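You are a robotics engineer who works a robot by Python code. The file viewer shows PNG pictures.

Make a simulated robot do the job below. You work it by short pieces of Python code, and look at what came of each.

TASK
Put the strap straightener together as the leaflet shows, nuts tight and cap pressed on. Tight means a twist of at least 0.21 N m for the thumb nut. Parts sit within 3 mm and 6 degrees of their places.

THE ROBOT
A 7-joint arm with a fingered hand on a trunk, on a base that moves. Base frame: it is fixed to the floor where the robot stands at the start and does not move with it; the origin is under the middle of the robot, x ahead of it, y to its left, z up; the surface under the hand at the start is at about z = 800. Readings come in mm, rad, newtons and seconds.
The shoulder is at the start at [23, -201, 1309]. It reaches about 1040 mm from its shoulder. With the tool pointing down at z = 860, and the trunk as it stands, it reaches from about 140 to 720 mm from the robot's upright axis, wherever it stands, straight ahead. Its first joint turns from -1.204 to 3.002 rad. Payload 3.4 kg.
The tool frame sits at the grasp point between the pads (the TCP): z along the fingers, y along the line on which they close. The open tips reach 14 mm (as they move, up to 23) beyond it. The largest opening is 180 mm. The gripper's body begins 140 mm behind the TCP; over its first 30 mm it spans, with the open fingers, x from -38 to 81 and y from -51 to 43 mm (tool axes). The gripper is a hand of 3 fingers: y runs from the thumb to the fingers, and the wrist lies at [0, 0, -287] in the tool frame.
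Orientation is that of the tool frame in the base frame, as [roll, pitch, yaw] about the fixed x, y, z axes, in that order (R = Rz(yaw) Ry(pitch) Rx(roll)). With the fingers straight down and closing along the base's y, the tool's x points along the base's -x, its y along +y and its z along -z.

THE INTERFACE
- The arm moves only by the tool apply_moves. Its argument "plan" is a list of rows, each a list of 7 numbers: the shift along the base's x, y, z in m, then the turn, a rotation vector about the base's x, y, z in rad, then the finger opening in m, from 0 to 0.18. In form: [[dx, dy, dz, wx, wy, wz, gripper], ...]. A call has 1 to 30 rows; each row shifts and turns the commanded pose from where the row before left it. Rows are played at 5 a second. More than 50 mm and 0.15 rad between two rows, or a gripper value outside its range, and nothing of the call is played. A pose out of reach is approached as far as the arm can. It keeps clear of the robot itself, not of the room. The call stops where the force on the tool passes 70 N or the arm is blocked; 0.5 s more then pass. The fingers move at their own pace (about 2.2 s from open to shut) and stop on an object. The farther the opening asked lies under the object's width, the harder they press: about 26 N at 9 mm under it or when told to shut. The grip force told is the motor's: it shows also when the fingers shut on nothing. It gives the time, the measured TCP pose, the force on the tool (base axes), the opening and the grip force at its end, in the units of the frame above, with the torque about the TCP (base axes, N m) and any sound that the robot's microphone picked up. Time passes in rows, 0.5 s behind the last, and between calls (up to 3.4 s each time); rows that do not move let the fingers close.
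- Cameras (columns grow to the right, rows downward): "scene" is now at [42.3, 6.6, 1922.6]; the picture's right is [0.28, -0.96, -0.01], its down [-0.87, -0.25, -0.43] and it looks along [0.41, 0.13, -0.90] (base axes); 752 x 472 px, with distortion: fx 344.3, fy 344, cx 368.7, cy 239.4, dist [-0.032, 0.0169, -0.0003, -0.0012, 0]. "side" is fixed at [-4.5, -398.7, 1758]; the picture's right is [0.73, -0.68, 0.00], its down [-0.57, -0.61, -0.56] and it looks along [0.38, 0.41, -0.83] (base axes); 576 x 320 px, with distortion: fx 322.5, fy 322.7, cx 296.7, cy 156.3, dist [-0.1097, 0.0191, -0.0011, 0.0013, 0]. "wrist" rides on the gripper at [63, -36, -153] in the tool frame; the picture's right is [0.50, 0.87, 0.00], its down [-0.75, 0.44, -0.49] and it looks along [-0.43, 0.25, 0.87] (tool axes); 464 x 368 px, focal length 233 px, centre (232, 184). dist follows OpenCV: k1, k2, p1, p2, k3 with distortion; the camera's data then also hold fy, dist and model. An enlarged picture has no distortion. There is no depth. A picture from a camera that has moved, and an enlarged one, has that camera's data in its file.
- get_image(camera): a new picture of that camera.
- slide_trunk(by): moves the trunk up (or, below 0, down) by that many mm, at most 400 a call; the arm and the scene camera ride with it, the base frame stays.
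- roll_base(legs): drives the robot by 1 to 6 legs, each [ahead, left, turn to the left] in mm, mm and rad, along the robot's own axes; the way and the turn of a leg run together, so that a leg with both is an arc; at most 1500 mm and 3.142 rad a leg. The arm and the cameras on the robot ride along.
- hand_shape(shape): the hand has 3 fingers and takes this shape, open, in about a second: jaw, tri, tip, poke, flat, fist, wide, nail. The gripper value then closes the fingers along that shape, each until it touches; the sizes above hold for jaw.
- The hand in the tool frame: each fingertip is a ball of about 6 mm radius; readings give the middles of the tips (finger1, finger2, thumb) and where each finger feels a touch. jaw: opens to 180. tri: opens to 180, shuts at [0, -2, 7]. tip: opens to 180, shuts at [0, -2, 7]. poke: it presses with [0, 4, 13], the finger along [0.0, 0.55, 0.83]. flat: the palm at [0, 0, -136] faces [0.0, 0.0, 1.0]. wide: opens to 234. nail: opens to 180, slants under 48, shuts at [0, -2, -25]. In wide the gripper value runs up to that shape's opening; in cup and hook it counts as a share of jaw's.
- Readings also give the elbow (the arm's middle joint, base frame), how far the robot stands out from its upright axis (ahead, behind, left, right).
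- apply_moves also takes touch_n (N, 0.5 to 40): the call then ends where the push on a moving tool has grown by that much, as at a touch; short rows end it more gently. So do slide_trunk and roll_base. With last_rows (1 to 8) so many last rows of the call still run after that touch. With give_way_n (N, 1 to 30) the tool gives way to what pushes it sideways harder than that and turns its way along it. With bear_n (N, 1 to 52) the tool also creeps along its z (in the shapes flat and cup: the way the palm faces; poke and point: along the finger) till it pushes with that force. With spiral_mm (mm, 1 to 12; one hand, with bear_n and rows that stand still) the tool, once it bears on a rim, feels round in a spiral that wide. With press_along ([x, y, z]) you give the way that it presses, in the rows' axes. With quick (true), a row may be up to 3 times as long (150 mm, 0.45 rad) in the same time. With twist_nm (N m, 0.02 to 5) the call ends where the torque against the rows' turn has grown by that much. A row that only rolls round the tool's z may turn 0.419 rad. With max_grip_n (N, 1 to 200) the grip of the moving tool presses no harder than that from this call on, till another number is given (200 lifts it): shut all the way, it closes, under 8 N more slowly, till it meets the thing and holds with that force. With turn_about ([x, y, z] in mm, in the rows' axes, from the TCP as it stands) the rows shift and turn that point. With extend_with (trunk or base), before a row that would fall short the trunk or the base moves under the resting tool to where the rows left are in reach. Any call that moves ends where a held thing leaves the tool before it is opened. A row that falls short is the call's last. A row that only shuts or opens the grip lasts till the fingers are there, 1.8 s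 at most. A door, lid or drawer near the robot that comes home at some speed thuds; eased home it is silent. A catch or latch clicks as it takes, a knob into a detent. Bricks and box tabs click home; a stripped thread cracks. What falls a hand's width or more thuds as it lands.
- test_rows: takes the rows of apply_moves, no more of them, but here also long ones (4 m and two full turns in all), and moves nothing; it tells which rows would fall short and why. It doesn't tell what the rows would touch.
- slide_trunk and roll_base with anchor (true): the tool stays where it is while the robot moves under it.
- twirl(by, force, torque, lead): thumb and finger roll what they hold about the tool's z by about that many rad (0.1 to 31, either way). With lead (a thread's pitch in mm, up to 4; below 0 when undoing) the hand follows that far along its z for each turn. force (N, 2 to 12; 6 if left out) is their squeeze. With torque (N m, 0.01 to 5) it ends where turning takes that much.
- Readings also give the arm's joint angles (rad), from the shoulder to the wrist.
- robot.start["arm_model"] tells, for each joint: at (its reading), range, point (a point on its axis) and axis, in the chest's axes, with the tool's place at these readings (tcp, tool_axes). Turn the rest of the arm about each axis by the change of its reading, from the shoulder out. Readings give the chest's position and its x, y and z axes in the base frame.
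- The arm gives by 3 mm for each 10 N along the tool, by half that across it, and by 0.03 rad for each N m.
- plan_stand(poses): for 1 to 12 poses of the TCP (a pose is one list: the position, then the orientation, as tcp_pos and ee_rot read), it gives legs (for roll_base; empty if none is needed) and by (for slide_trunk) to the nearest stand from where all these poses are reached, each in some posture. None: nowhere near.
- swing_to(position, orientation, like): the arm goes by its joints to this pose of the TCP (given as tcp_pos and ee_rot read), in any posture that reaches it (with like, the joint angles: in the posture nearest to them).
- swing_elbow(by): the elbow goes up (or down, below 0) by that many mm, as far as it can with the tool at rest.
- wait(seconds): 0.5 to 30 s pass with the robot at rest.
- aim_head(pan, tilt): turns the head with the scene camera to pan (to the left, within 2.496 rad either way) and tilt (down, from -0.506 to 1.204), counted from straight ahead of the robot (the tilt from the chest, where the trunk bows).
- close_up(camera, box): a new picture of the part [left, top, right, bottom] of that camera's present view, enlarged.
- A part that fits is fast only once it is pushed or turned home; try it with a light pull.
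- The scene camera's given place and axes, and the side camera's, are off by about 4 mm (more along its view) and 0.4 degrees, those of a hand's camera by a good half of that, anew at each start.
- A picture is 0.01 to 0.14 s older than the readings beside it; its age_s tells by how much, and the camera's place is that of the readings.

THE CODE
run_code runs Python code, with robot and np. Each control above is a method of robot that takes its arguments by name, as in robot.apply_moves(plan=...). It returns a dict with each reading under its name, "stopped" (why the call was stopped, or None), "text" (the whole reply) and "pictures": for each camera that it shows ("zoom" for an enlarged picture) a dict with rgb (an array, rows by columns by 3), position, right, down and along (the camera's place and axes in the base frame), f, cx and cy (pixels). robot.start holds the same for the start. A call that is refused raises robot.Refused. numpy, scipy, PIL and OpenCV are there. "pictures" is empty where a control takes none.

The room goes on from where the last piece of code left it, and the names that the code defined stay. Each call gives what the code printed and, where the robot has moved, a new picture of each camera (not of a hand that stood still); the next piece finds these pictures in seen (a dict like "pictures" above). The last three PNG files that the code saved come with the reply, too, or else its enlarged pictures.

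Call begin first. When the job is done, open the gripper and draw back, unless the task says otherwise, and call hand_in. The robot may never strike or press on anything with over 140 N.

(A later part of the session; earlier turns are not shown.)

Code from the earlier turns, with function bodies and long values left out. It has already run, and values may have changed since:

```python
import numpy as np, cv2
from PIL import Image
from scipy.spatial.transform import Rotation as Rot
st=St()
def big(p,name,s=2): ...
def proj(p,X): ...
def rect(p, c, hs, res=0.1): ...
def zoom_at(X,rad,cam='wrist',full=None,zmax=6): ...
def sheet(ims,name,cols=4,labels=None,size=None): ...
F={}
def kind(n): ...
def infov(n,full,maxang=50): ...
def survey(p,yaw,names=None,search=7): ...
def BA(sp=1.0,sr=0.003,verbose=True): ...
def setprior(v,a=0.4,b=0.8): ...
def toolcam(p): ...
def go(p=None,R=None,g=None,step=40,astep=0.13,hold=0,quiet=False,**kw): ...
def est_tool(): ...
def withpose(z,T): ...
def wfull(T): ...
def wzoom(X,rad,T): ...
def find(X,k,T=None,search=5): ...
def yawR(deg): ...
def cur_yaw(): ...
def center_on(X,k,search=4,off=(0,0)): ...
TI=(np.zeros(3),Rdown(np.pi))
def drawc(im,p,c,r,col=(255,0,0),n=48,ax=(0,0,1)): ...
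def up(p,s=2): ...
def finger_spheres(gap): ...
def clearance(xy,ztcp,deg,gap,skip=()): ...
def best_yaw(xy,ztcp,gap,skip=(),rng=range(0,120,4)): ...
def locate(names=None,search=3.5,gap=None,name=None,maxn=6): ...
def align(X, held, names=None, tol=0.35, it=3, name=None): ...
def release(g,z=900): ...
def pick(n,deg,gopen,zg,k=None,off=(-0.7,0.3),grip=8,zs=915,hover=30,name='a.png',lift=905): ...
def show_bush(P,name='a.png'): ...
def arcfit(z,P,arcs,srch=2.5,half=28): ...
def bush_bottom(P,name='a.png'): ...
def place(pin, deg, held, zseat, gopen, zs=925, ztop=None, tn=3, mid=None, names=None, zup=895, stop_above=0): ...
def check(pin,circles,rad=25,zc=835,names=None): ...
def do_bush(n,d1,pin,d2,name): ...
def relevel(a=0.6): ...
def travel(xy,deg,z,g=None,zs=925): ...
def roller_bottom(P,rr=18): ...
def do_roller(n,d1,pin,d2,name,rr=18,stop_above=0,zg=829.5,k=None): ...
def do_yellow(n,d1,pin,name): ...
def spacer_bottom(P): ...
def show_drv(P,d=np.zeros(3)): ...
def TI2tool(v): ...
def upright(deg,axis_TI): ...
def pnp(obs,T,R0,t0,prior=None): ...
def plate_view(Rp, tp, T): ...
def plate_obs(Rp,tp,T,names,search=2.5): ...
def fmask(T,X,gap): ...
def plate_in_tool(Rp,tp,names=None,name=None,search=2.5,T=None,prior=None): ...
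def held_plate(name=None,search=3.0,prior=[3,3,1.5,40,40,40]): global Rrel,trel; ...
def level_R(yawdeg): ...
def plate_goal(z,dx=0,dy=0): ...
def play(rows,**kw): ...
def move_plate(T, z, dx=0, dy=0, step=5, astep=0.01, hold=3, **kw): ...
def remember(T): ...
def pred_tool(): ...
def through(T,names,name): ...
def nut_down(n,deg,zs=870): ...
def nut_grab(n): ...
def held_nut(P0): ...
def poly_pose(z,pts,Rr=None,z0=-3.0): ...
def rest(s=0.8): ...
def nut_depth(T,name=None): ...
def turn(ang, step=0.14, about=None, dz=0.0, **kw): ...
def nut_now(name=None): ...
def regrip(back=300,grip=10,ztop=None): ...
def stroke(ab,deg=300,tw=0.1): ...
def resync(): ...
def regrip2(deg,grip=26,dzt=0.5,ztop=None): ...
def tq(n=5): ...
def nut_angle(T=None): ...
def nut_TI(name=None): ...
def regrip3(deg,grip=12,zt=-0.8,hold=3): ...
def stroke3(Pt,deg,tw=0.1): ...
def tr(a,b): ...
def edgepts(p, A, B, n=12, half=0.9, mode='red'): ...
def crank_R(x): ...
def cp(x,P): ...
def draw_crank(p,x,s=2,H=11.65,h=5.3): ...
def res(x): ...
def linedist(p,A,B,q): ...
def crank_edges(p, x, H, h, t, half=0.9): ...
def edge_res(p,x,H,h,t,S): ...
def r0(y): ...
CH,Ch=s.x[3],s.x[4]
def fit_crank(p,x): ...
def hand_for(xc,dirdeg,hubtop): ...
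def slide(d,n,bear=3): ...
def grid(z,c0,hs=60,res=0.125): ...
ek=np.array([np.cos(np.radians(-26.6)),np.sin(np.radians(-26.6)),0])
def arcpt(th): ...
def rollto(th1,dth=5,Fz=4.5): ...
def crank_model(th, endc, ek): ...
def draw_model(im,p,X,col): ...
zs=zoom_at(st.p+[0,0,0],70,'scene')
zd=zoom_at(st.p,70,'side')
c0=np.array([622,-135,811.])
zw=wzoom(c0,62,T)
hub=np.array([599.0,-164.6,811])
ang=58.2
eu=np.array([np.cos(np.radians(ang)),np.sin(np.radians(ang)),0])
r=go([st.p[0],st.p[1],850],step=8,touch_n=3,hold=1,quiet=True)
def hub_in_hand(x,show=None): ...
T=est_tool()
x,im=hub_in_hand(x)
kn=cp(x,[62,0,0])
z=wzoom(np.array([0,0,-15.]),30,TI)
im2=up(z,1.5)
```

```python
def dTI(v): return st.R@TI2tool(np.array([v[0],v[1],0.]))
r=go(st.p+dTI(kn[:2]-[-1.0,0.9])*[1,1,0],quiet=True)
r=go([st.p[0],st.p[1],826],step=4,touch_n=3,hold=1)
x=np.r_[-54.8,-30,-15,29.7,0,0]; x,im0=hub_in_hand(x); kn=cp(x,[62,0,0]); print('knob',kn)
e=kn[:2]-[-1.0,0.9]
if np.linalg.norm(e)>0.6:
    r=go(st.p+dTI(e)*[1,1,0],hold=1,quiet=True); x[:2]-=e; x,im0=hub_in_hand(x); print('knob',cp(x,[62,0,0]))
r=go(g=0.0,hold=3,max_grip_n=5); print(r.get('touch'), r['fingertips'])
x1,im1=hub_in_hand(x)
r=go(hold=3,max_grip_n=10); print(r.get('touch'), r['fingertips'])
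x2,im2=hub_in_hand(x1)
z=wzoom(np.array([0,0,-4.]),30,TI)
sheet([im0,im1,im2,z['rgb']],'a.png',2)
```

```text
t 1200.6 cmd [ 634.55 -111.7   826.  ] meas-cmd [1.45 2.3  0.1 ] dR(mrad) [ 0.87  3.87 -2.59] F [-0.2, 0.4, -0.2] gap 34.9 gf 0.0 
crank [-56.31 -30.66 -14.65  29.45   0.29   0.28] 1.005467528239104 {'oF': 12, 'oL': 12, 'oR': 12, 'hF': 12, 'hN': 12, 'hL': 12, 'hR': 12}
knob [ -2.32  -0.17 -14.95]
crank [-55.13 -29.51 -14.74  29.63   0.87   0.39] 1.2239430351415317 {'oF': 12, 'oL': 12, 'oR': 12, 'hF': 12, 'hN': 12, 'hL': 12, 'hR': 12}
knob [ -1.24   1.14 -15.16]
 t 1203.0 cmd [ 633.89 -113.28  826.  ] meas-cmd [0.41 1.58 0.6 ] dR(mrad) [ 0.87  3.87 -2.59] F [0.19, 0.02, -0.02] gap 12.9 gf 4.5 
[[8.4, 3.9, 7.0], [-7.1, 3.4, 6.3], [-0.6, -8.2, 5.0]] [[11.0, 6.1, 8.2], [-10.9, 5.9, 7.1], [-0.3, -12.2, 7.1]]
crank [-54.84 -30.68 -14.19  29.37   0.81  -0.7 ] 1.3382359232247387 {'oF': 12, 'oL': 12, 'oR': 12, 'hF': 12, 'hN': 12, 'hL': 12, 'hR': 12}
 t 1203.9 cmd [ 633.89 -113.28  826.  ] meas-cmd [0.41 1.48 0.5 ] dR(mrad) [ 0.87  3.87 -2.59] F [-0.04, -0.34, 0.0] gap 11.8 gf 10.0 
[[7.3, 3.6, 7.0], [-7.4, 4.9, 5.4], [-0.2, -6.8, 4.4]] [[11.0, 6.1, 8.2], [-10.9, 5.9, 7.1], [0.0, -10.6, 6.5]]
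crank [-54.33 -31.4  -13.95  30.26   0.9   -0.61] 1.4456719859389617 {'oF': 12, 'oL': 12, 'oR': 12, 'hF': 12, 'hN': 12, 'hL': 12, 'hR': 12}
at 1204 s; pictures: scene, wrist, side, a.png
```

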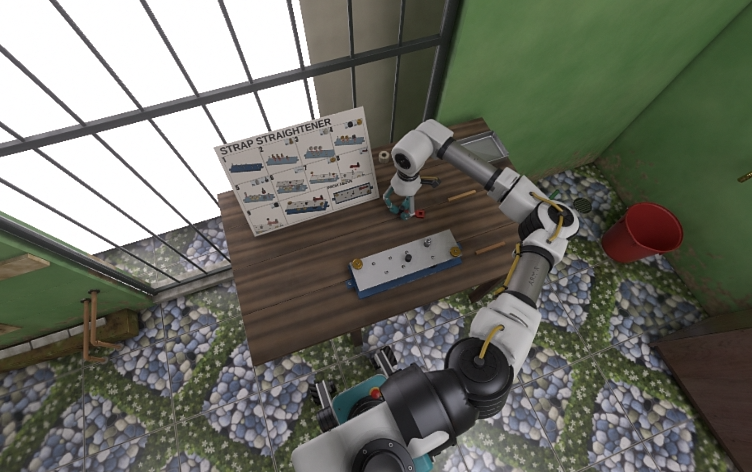

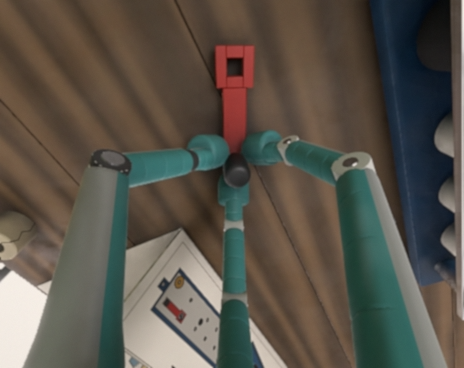

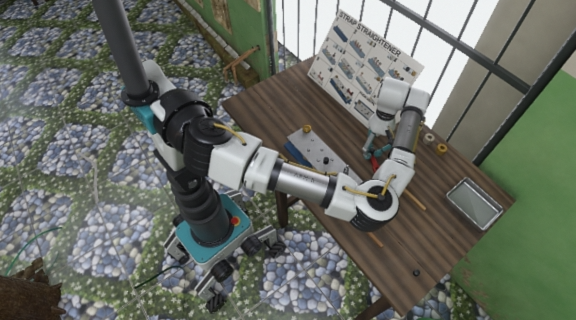

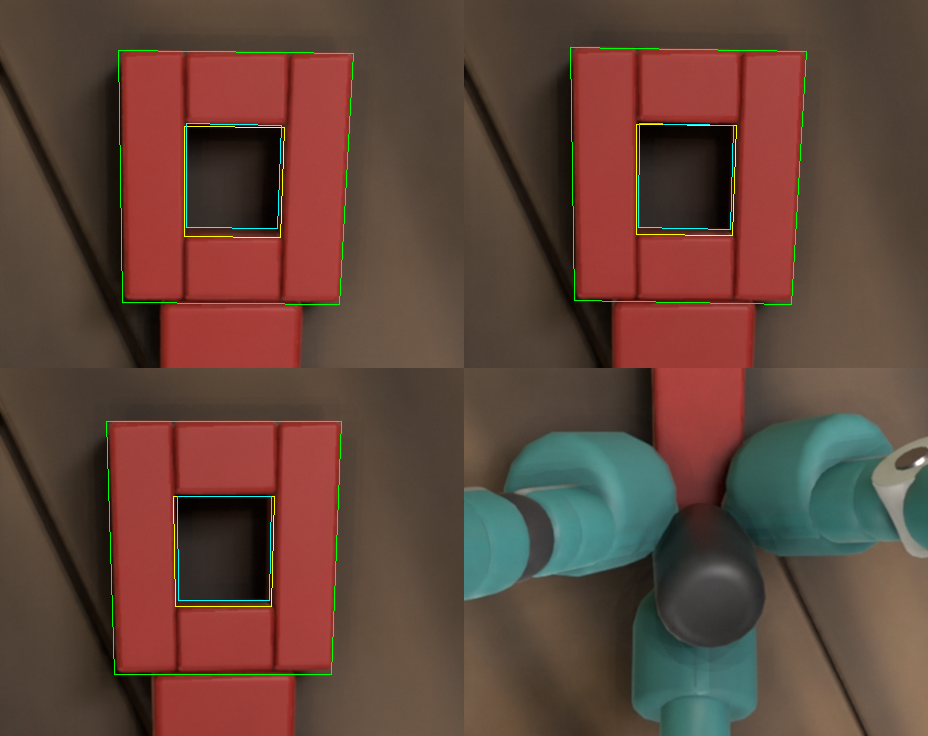

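```python
def status(x):
    r=st.r; x,im=hub_in_hand(x); print('   t',r['time'],'yaw %.0f'%cur_yaw(),'gap',r['finger_gap'],'gf',r['gripper_force'],'touch',r.get('touch'),'tips',r['fingertips'],'knobfoot',cp(x,[62,0,0])); return x,im
ims=[]
r=go(st.p+[0,0,5],step=2,hold=1,quiet=True); x,im=status(x2); ims.append(im)
for i in range(2):
    r=robot.wait(seconds=2); st.r=r; x,im=status(x); ims.append(im)
r=go(R=yawR(cur_yaw()+20),astep=0.06,hold=1,quiet=True); x,im=status(x); ims.append(im)
sheet(ims,'a.png',2)
```

```text
crank [-54.33 -31.44 -14.13  30.21   1.76  -1.04] 1.4404870495482607 {'oF': 12, 'oL': 12, 'oR': 12, 'hF': 12, 'hN': 12, 'hL': 12, 'hR': 12}
   t 1205.0 yaw 28 gap 11.8 gf 9.8 touch [[7.9, 3.9, 6.9], [-7.2, 4.7, 5.9], [0.4, -7.5, 4.2]] tips [[11.0, 6.1, 8.2], [-10.9, 5.9, 7.1], [0.0, -10.6, 6.5]] knobfoot [ -0.76  -0.25 -13.  ]
crank [-54.31 -31.15 -13.49  30.51   2.06   0.23] 1.3286303357078182 {'oF': 12, 'oL': 12, 'oR': 12, 'hF': 12, 'hN': 12, 'hL': 12, 'hR': 12}
   t 1207.0 yaw 28 gap 11.7 gf 9.9 touch [[8.1, 4.9, 6.7], [-7.2, 5.3, 6.1], [0.7, -7.5, 5.1]] tips [[10.5, 6.6, 7.0], [-10.9, 5.9, 7.1], [0.0, -10.6, 6.5]] knobfoot [ -0.89   0.33 -13.74]
crank [-54.32 -31.16 -13.48  30.24   2.53  -0.14] 1.4017731261982662 {'oF': 12, 'oL': 12, 'oR': 12, 'hF': 12, 'hN': 12, 'hL': 12, 'hR': 12}
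   t 1209.0 yaw 28 gap 11.7 gf 9.8 touch [[8.0, 5.1, 7.1], [-7.6, 5.1, 6.5], [-0.2, -7.0, 5.5]] tips [[10.5, 6.6, 7.0], [-10.9, 5.9, 7.1], [0.0, -10.6, 6.5]] knobfoot [ -0.75   0.07 -13.33]
crank [-54.16 -31.51 -12.1   30.96   0.03  -1.43] 1.6039153348843158 {'oF': 12, 'oL': 12, 'oR': 12, 'hF': 12, 'hN': 12, 'hL': 12, 'hR': 12}
   t 1210.7 yaw 48 gap 11.1 gf 9.8 touch [[8.7, 5.2, 7.0], [-7.1, 4.9, 6.3], [0.3, -6.8, 5.0]] tips [[10.8, 7.1, 7.8], [-10.1, 7.0, 7.3], [0.0, -10.9, 6.7]] knobfoot [ -1.01   0.37 -10.55]
at 1211 s; pictures: scene, wrist, side, a.png
```

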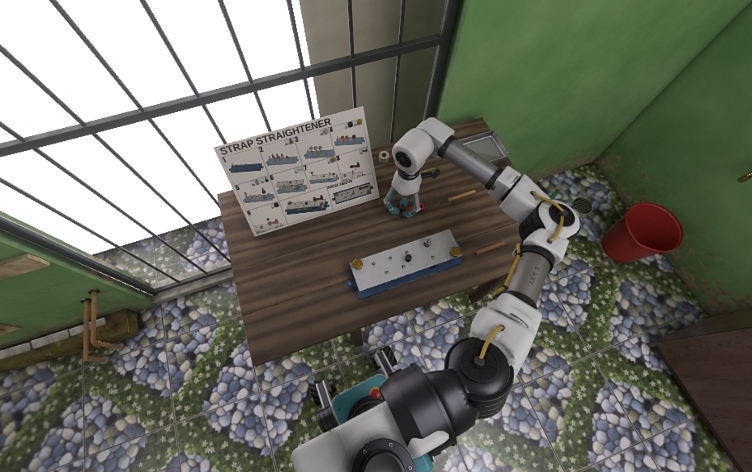

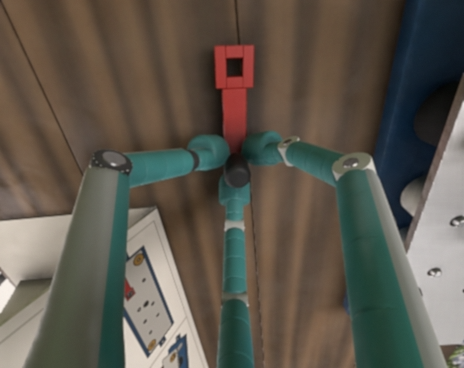

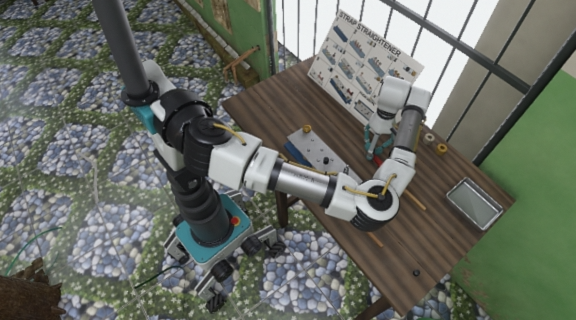

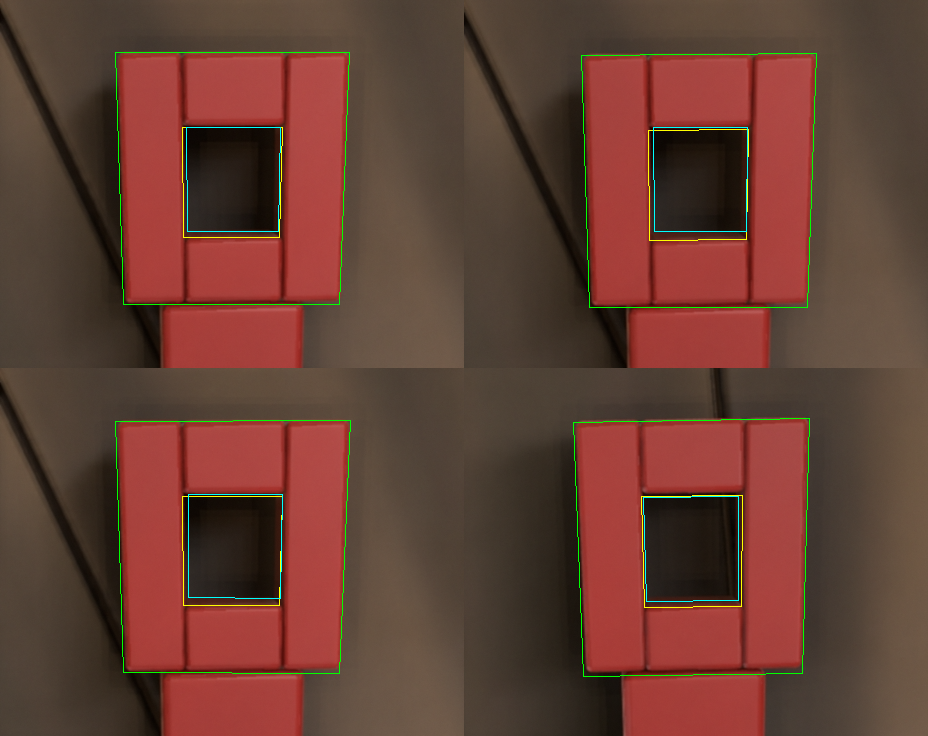

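```python
ims=[]
r=go([618,-125,833],step=4,quiet=True)
for d in (86,124,162,200,236):
    r=go(R=yawR(d),astep=0.07,hold=1,quiet=True)
    if r['stopped']: break
    x,im=status(x); ims.append(im)
z=wzoom(np.array([-10,-6,-4.]),36,TI); ims.append(z['rgb'])
sheet(ims,'a.png',3)
```

```text
crank [-54.26 -31.3  -11.67  30.79  -2.94  -1.11] 1.2598760426432472 {'oF': 12, 'oL': 12, 'oR': 12, 'hF': 12, 'hN': 12, 'hL': 12, 'hR': 12}
   t 1214.5 yaw 86 gap 11.7 gf 10.3 touch [[7.9, 5.7, 7.1], [-6.8, 5.5, 6.6], [-0.2, -6.8, 6.2]] tips [[10.5, 6.6, 7.2], [-10.2, 6.2, 7.2], [0.0, -10.9, 6.7]] knobfoot [ -1.     0.43 -10.47]
crank [-54.3  -31.4  -13.22  30.94  -1.7   -2.07] 1.9711873904527761 {'oF': 12, 'oL': 12, 'oR': 12, 'hF': 12, 'hN': 12, 'hL': 12, 'hR': 12}
   t 1216.9 yaw 124 gap 11.7 gf 10.6 touch [[8.0, 5.3, 6.9], [-7.3, 5.1, 6.5], [0.0, -6.5, 6.0]] tips [[9.8, 6.5, 7.1], [-10.2, 6.2, 7.2], [0.0, -10.9, 6.7]] knobfoot [ -1.16   0.46 -10.98]
crank [-54.28 -31.97 -14.47  31.06  -0.25  -1.8 ] 1.5982062459895554 {'oF': 12, 'oL': 12, 'oR': 12, 'hF': 12, 'hN': 12, 'hL': 12, 'hR': 12}
   t 1219.3 yaw 162 gap 11.7 gf 9.8 touch [[7.9, 4.8, 7.1], [-7.6, 5.3, 5.4], [0.0, -7.3, 6.2]] tips [[11.4, 6.8, 7.2], [-10.2, 6.2, 7.2], [0.0, -10.9, 6.7]] knobfoot [ -1.19   0.   -12.52]
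crank [-54.37 -31.82 -13.15  31.32  -3.72  -1.53] 0.9386495827701121 {'oF': 12, 'oL': 12, 'oR': 12, 'hF': 12, 'hN': 12, 'hL': 12, 'hR': 12}
   t 1221.7 yaw 200 gap 11.7 gf 10.2 touch [[8.2, 4.9, 6.9], [-6.8, 4.5, 6.7], [0.4, -6.9, 6.8]] tips [[11.4, 6.8, 7.2], [-10.2, 6.2, 7.2], [0.0, -10.9, 6.7]] knobfoot [ -1.42   0.4  -11.49]
crank [-54.27 -31.79 -12.49  31.66  -3.12  -1.11] 1.158962011556584 {'oF': 12, 'oL': 12, 'oR': 12, 'hF': 12, 'hN': 12, 'hL': 12, 'hR': 12}
   t 1223.9 yaw 236 gap 11.7 gf 9.9 touch [[7.8, 3.9, 6.8], [-6.8, 4.7, 6.2], [-0.3, -6.7, 6.4]] tips [[11.4, 6.8, 7.2], [-10.2, 6.2, 7.2], [0.0, -10.9, 6.7]] knobfoot [ -1.51   0.75 -11.29]
at 1224 s; pictures: scene, wrist, side, a.png
```

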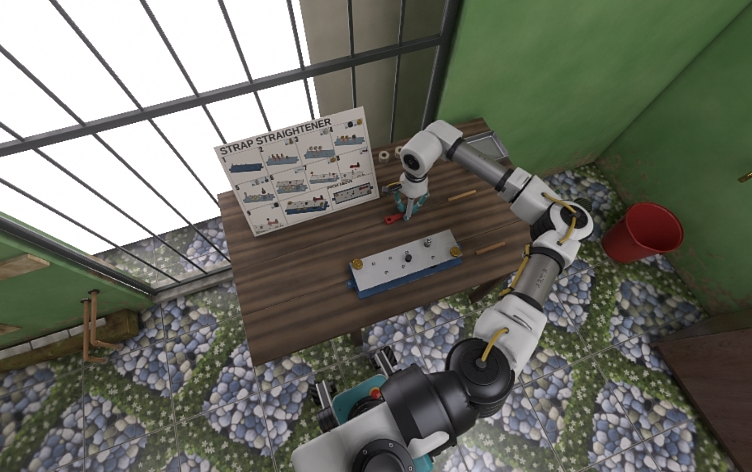

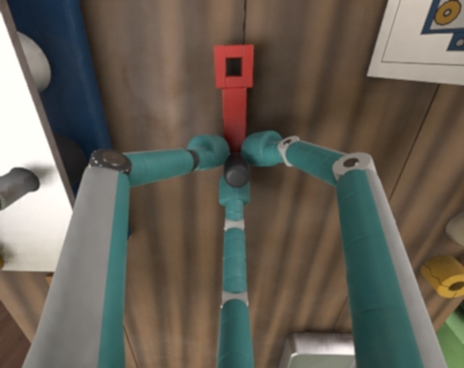

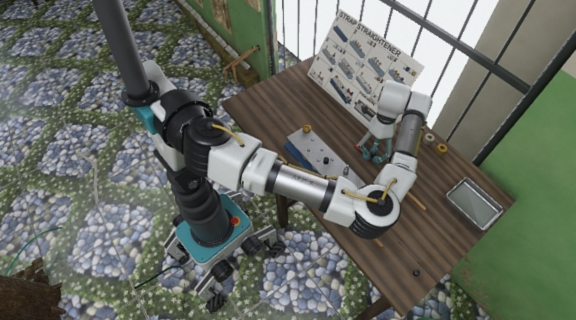

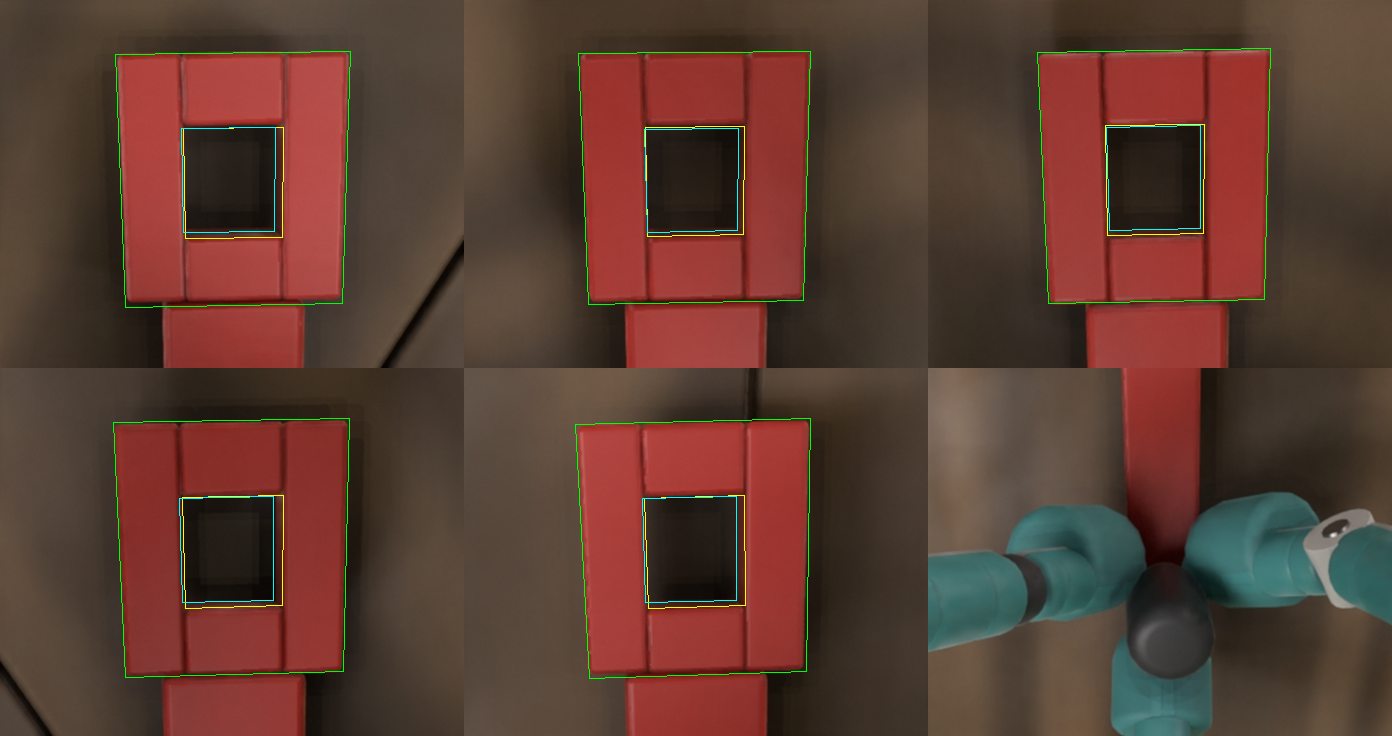

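```python
ims=[]
r=go([578,-177,834],step=8,hold=1,quiet=True); assert not r['stopped']
r=go([578,-177,870],step=8,hold=1,quiet=True); assert not r['stopped']
x,im=status(x); ims.append(im)
r=go([570,-177,934],step=10,hold=1,quiet=True); assert not r['stopped']
x,im=status(x); ims.append(im)
assert x[2]>-17
r=go([462,-177,934],step=10,hold=1,quiet=True); assert not r['stopped']
x,im=status(x); ims.append(cv2.resize(im,(464,368)))
z=wzoom(np.array([0,0,5.]),22,TI); im2=up(z,1)
for w_,r_ in((9,9),(28,9),(31,6)): drawc(im2,z,cp(x,[62,0,w_]),r_,(0,255,0))
ims.append(im2)
sheet(ims,'a.png',2)
```

```text
crank [-53.98 -32.55 -14.19  31.62  -1.67  -0.96] 1.1711647441342792 {'oF': 12, 'oL': 12, 'oR': 12, 'hF': 12, 'hN': 12, 'hL': 12, 'hR': 12}
   t 1227.6 yaw 236 gap 11.8 gf 10.0 touch [[7.4, 4.2, 6.9], [-7.7, 5.0, 5.6], [0.2, -7.0, 6.4]] tips [[10.5, 6.2, 6.6], [-10.2, 6.2, 7.2], [0.0, -10.9, 6.7]] knobfoot [ -1.19  -0.05 -13.15]
crank [-53.94 -32.59 -14.31  31.65  -1.7   -0.96] 0.9960251454682517 {'oF': 12, 'oL': 12, 'oR': 12, 'hF': 12, 'hN': 12, 'hL': 12, 'hR': 12}
   t 1229.5 yaw 236 gap 11.8 gf 9.8 touch [[8.0, 2.9, 7.4], [-6.9, 5.3, 5.2], [0.4, -7.8, 5.9]] tips [[10.5, 6.2, 6.6], [-10.2, 6.2, 7.2], [0.0, -10.9, 6.7]] knobfoot [ -1.16  -0.06 -13.27]
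crank [-54.27 -32.04 -14.12  30.89  -1.44  -0.96] 3.0684581265462842 {'oF': 12, 'oL': 12, 'oR': 12, 'hF': 12, 'hN': 12, 'hL': 12, 'hR': 12}
   t 1232.1 yaw 236 gap 13.2 gf 9.8 touch [[8.0, 3.8, 7.3], [-7.1, 3.7, 6.0], [0.6, -8.4, 6.1]] tips [[9.5, 5.7, 7.2], [-10.7, 4.9, 7.0], [0.6, -11.3, 6.2]] knobfoot [ -1.07  -0.21 -13.09]
at 1232 s; pictures: scene, wrist, side, a.png
```

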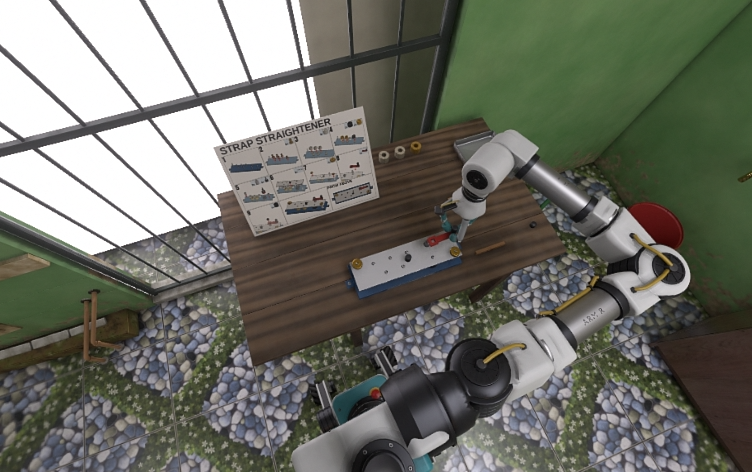

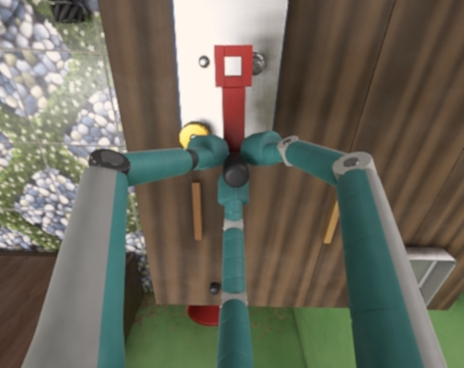

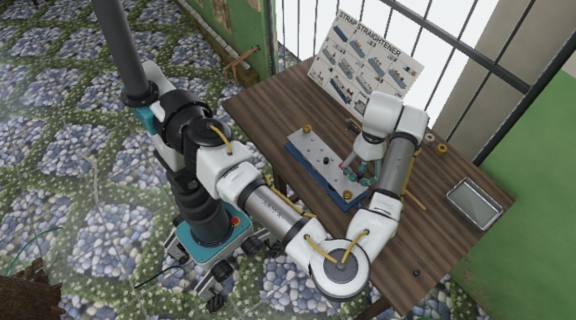

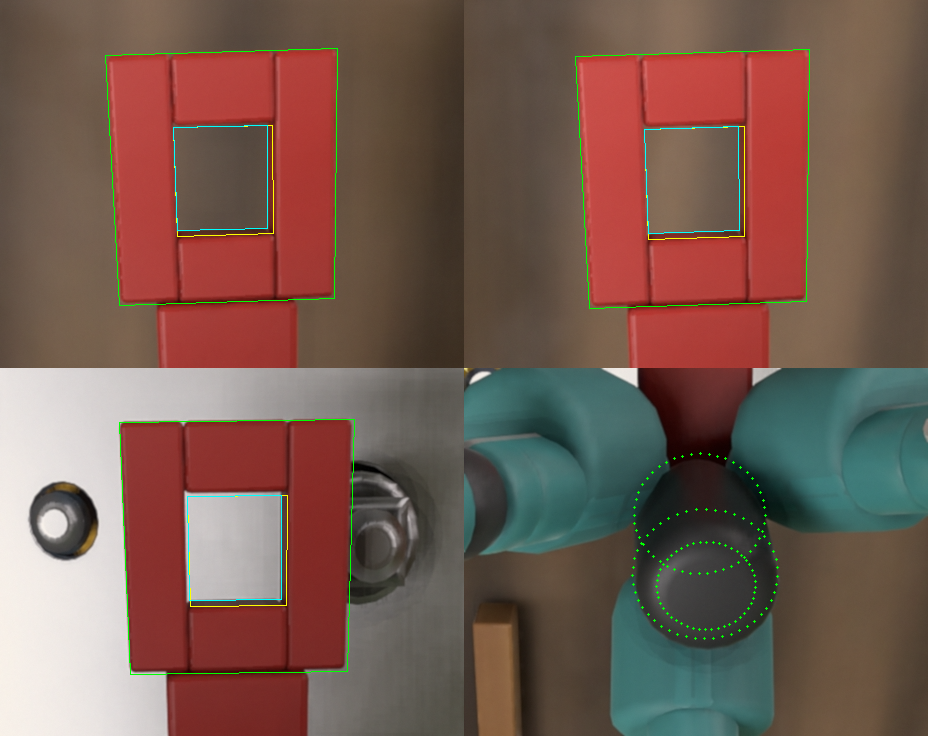

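```python
x=np.array([-54.27,-32.04,-13.8,30.9,-1.5,0.0])
pt,Rt=hand_for(x,-93.1,[F['Dtip'][0],F['Dtip'][1],917])
print(pt)
T,ims,lab=locate(['K','A3','A2','B2']); remember(T)
relevel()
r=go(pt-st.dp*[1,1,0],Rt,step=5,astep=0.04,hold=2)
T,ims,lab=locate(['K','A3','A2','B2']); remember(T)
def look_hub(T,x,name='a.png'):
    z=wzoom(x[:3],17,TI)
    zw=dict(z); zw=withpose(z,T)
    im=draw_crank(z,x,2,CH,Ch)
    drawc(im,zw,F['Dtip'],1.93,(255,0,255),16); drawc(im,zw,F['Dtip']-[0,0,2],4,(255,0,255))
    a=np.radians(-3.1); c,s=np.cos(a),np.sin(a)
    sq=np.array([[F['Dtip'][0]+5*(i*c-j*s),F['Dtip'][1]+5*(i*s+j*c),886.5] for i,j in((1,1),(1,-1),(-1,-1),(-1,1))])
    cv2.polylines(im,[(proj(zw,sq)*2).astype(np.int32)],True,(255,0,255),1)
    sheet([up(z,2)[100:620,200:730],im[100:620,200:730]],name,2,size=795)
    return z,zw
z,zw=look_hub(T,x)
hb=T[0]+T[1]@TI2tool(cp(x,[0,0,-10])); print('hole bottom',hb,'err',F['Dtip']-hb)
Rc=T[1]@TI[1].T@crank_R(x); print('crank axes',Rot.from_matrix(Rc).as_euler('xyz',degrees=True))
```

```text
[ 480.15 -178.35  930.79]
  locate: shift [ 0.5  -0.59 -0.05 -0.19 -0.16 -0.08] res {'K': 0.01} tool-cmd [ 1.86 -0.19 -0.81]
 t 1233.3 cmd [ 478.28 -178.16  930.79] meas-cmd [ 1.22  0.56 -0.09] dR(mrad) [-4.33 -2.05 -0.59] F [0.17, -0.12, -0.46] gap 13.2 gf 10.0 
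  locate: shift [ 0.7   0.43 -0.12  0.09 -0.22 -0.25] res {'K': 0.01} tool-cmd [ 1.18  0.65 -0.16]
hole bottom [ 483.7  -114.71  906.64] err [ 0.59 -0.75 -6.34]
crank axes [  0.12  -0.19 -93.14]
at 1233 s; pictures: scene, wrist, side, a.png
```

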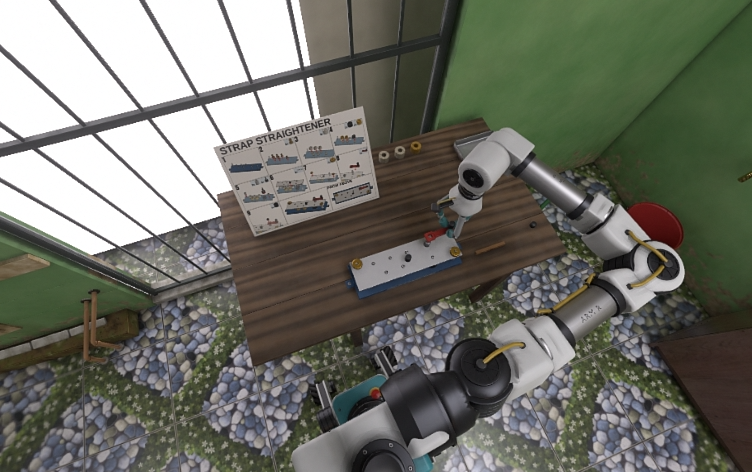

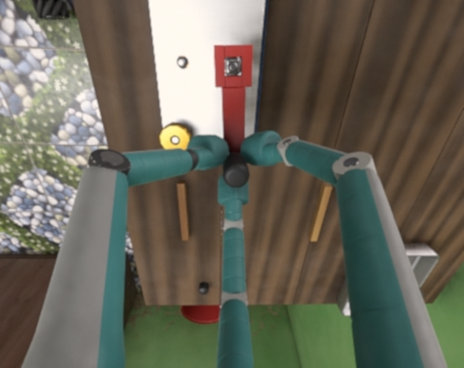

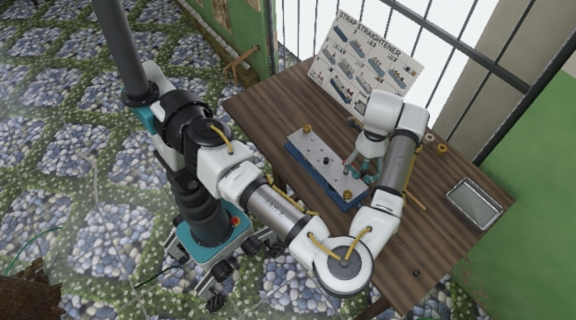

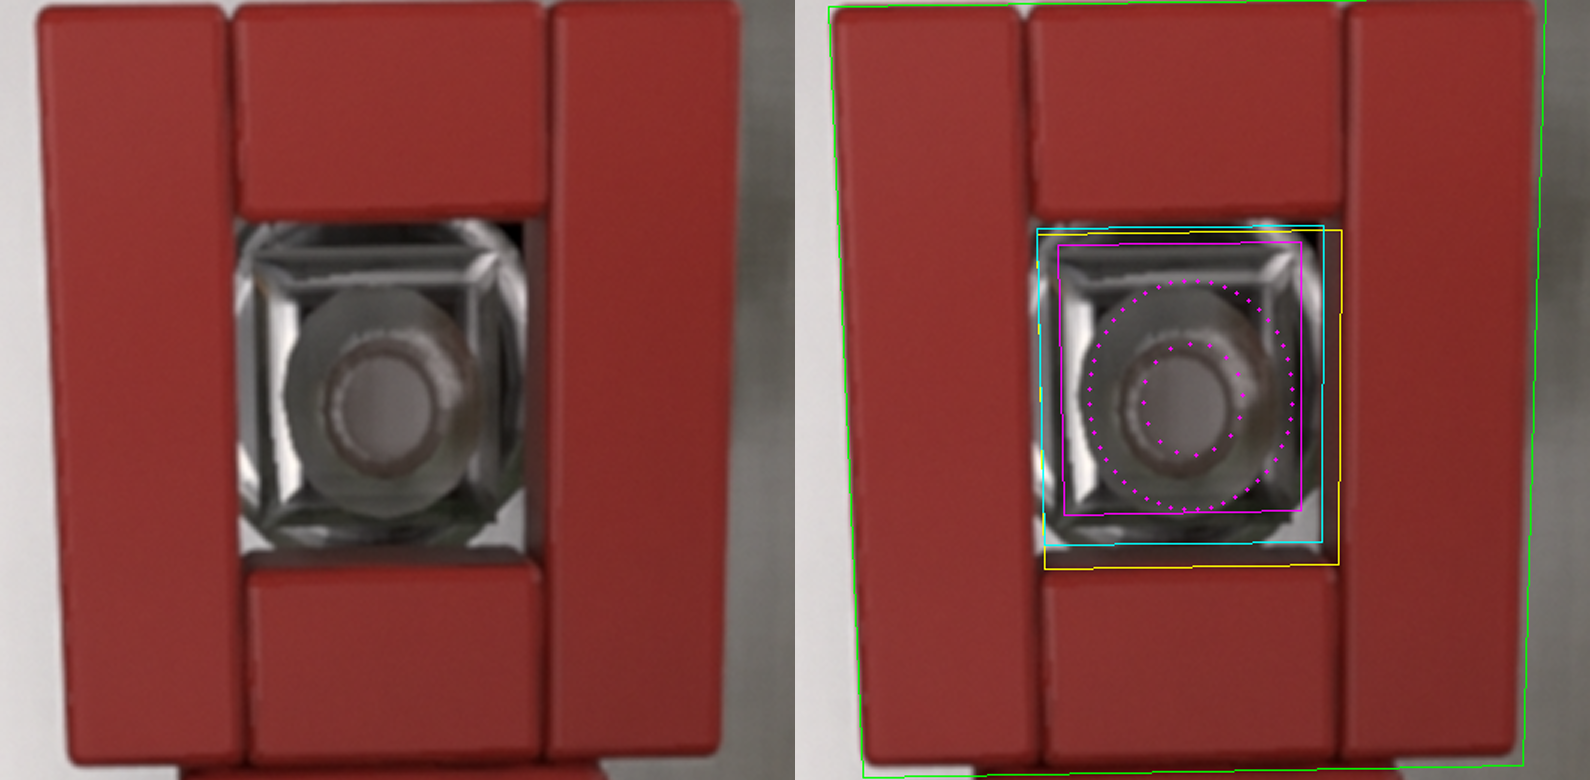

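```python
r=go(st.p+[-0.05,-0.95,0],hold=1,quiet=True)
r=go(st.p+[0,0,-15],step=1.5,touch_n=1.5,hold=2)
T,ims,lab=locate(['K','A3','A2','B2']); remember(T)
z,zw=look_hub(T,x)
hb=T[0]+T[1]@TI2tool(cp(x,[0,0,-10])); print('hole bottom',hb,'err',F['Dtip']-hb)
```

```text
t 1236.6 cmd [ 478.23 -179.11  915.79] meas-cmd [ 1.57  1.01 -1.69] dR(mrad) [-4.89 -2.89  0.4 ] F [0.15, -0.29, -0.45] gap 12.8 gf 9.7 
  locate: shift [ 0.65 -0.22 -0.11 -0.08 -0.17 -0.14] res {'K': 0.01} tool-cmd [ 1.27  0.19 -0.78]
hole bottom [ 483.7  -116.13  890.98] err [0.59 0.67 9.32]
at 1237 s; pictures: scene, wrist, side, a.png
```

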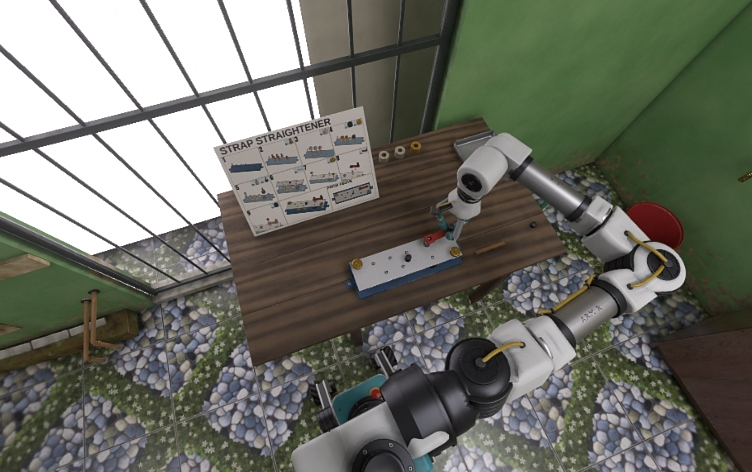

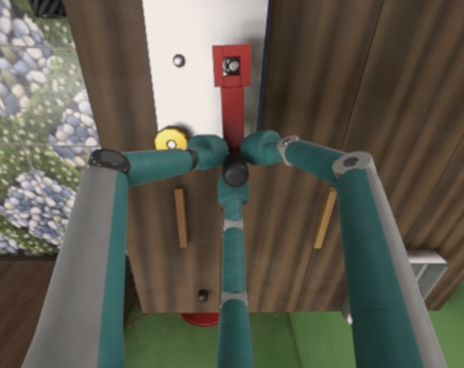

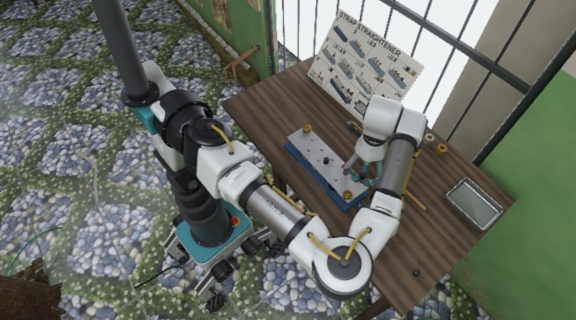

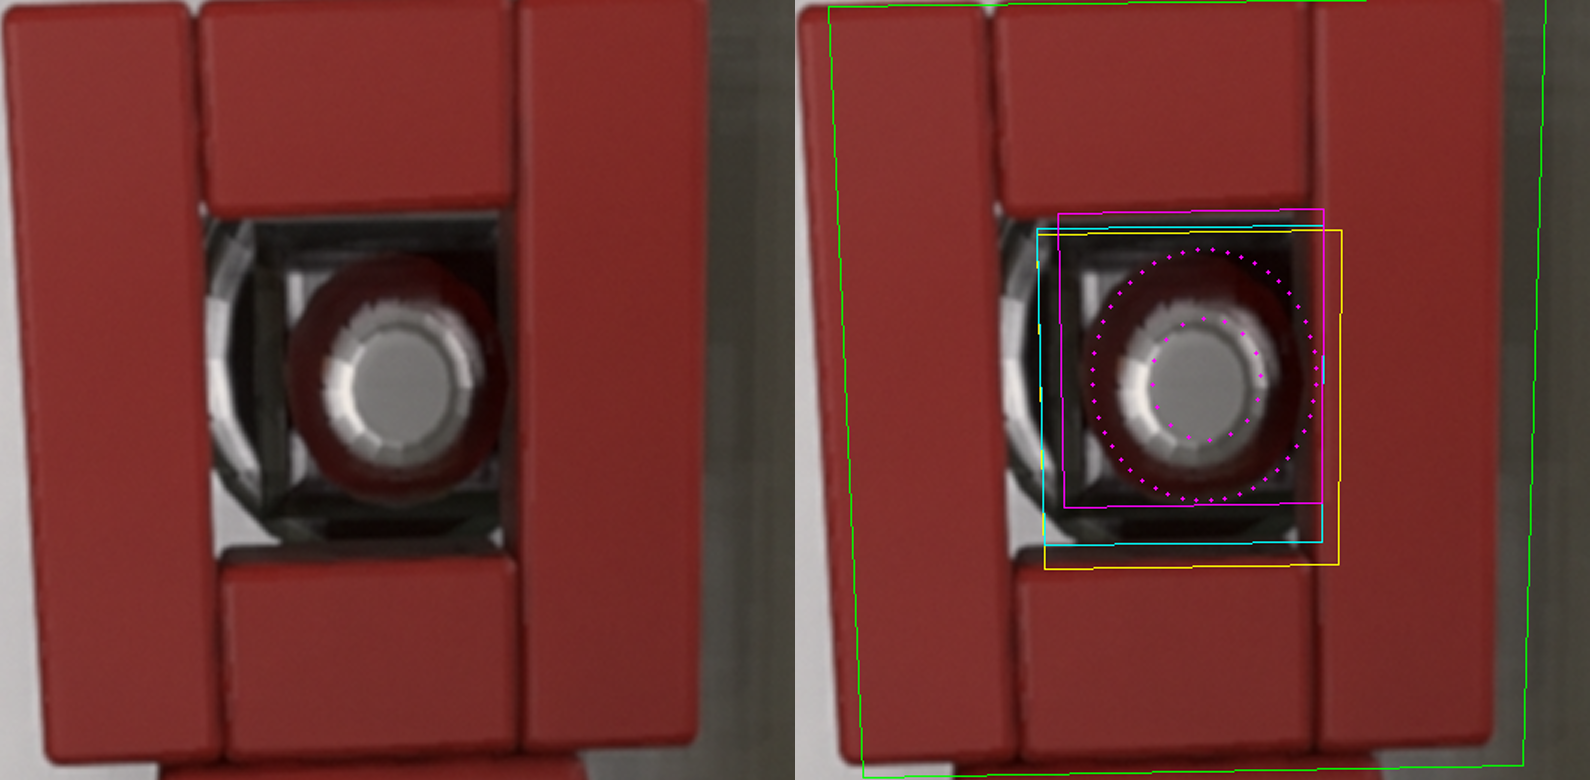

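```python
r=go(R=Rot.from_euler('z',-1.2,degrees=True).as_matrix()@st.R,hold=3)
x=np.array([-53.75,-33.0,-13.8,31.8,-1.5,0.0])
T,ims,lab=locate(['K','A3','A2','B2']); remember(T)
z,zw=look_hub(T,x)
```

```text
t 1237.5 cmd [ 478.23 -179.11  915.79] meas-cmd [ 1.97  0.61 -1.49] dR(mrad) [-3.8  -1.14 -3.63] F [-0.38, -0.12, -0.07] gap 11.9 gf 10.0 
  locate: shift [ 0.78 -0.24 -0.14 -0.1  -0.2  -0.18] res {'K': 0.01} tool-cmd [ 1.57  0.   -0.74]
at 1238 s; pictures: scene, wrist, side, a.png
```

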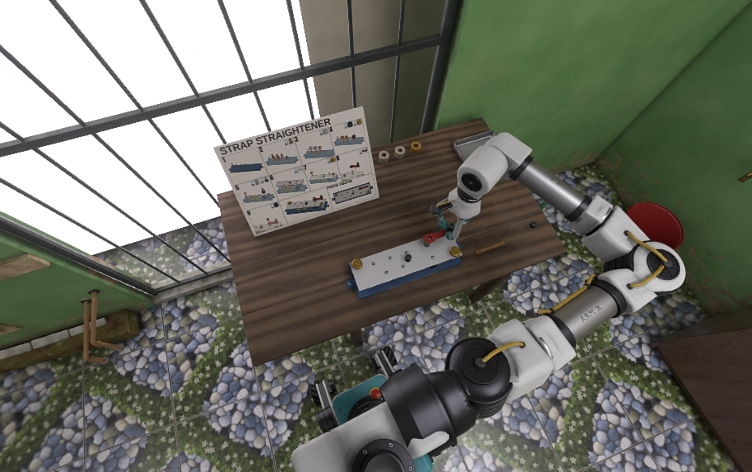

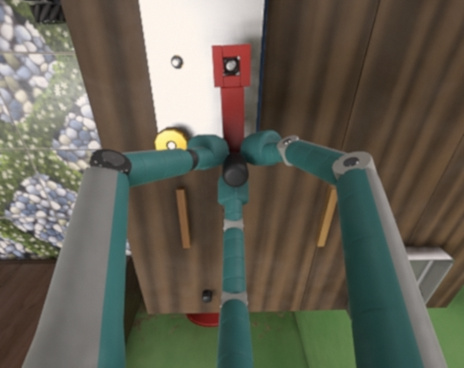

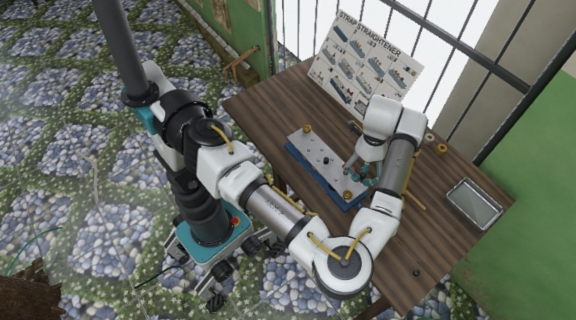

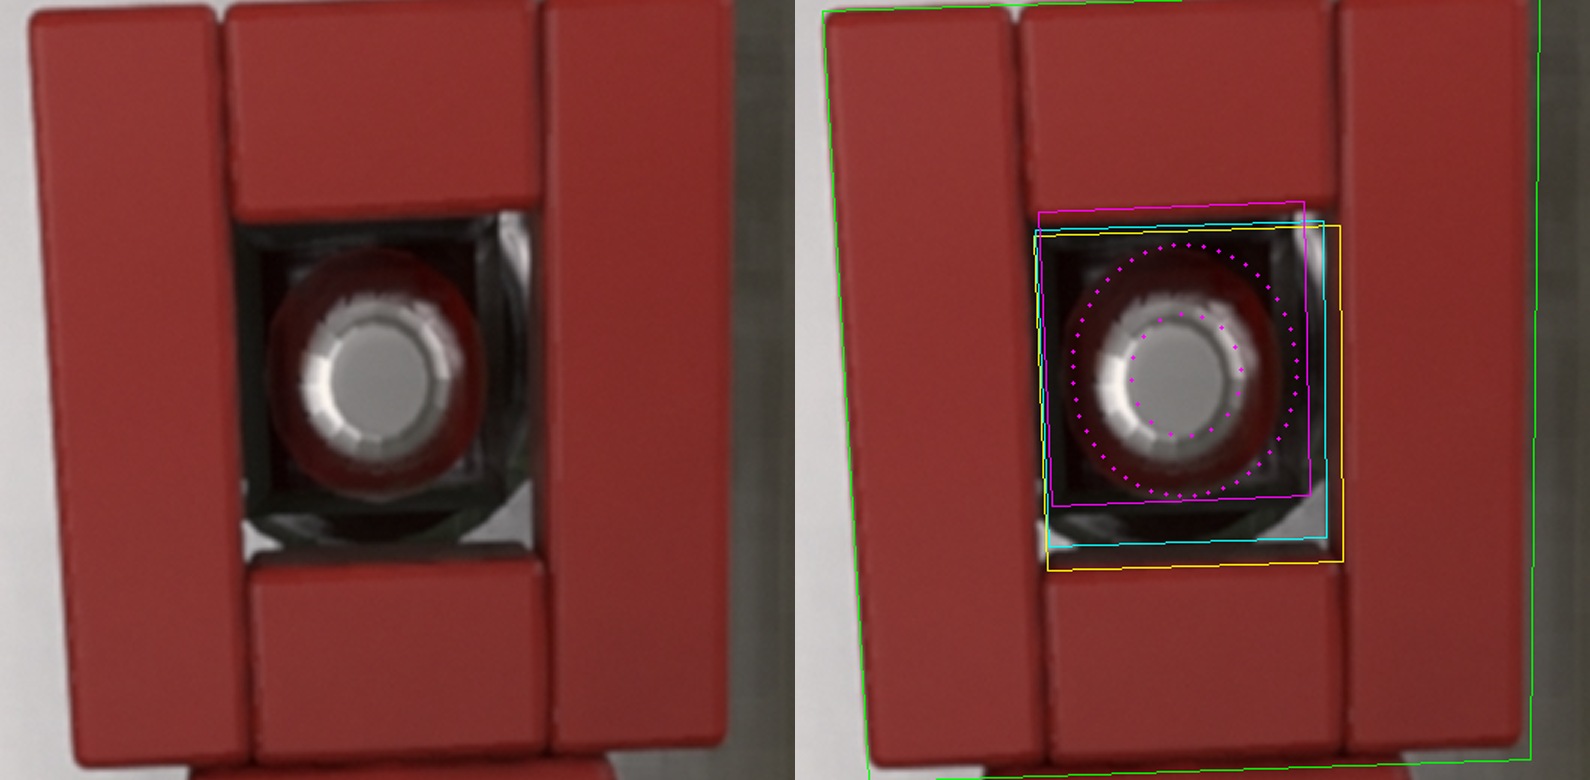

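```python
r=go(st.p+[-0.55,0.3,-1.5],hold=1,quiet=True)
r=go(st.p+[0,0,-6],step=1.0,touch_n=1.5,hold=2)
T,ims,lab=locate(['K','A3','A2','B2']); remember(T)
z,zw=look_hub(T,x)
hb=T[0]+T[1]@TI2tool(cp(x,[0,0,-10])); print('hole bottom',hb,'err',F['Dtip']-hb, r.get('touch'),r['ft_torque'])
zs=zoom_at(F['Dtip']+[0,-25,-12],55,'scene'); zd=zoom_at(F['Dtip']+[0,-25,-12],55,'side'); sheet([zs['rgb'],zd['rgb']],'c.png',2,size=700)
```

```text
t 1239.8 cmd [ 477.68 -178.81  908.29] meas-cmd [ 1.32  1.21 -0.49] dR(mrad) [-3.8  -1.14 -3.63] F [-0.11, -0.12, -0.26] gap 12.7 gf 9.7 
  locate: shift [ 1.19 -0.21 -0.22 -0.1  -0.28 -0.29] res {'K': 0.02} tool-cmd [ 1.72  0.28 -0.42]
hole bottom [ 484.01 -115.71  883.86] err [ 0.28  0.26 16.44] [[8.2, 4.6, 7.1], [-6.9, 3.4, 6.8], [-0.5, -8.6, 5.4]] [-0.03, -0.02, -0.02]
at 1240 s; pictures: scene, wrist, side, a.png, c.png
```

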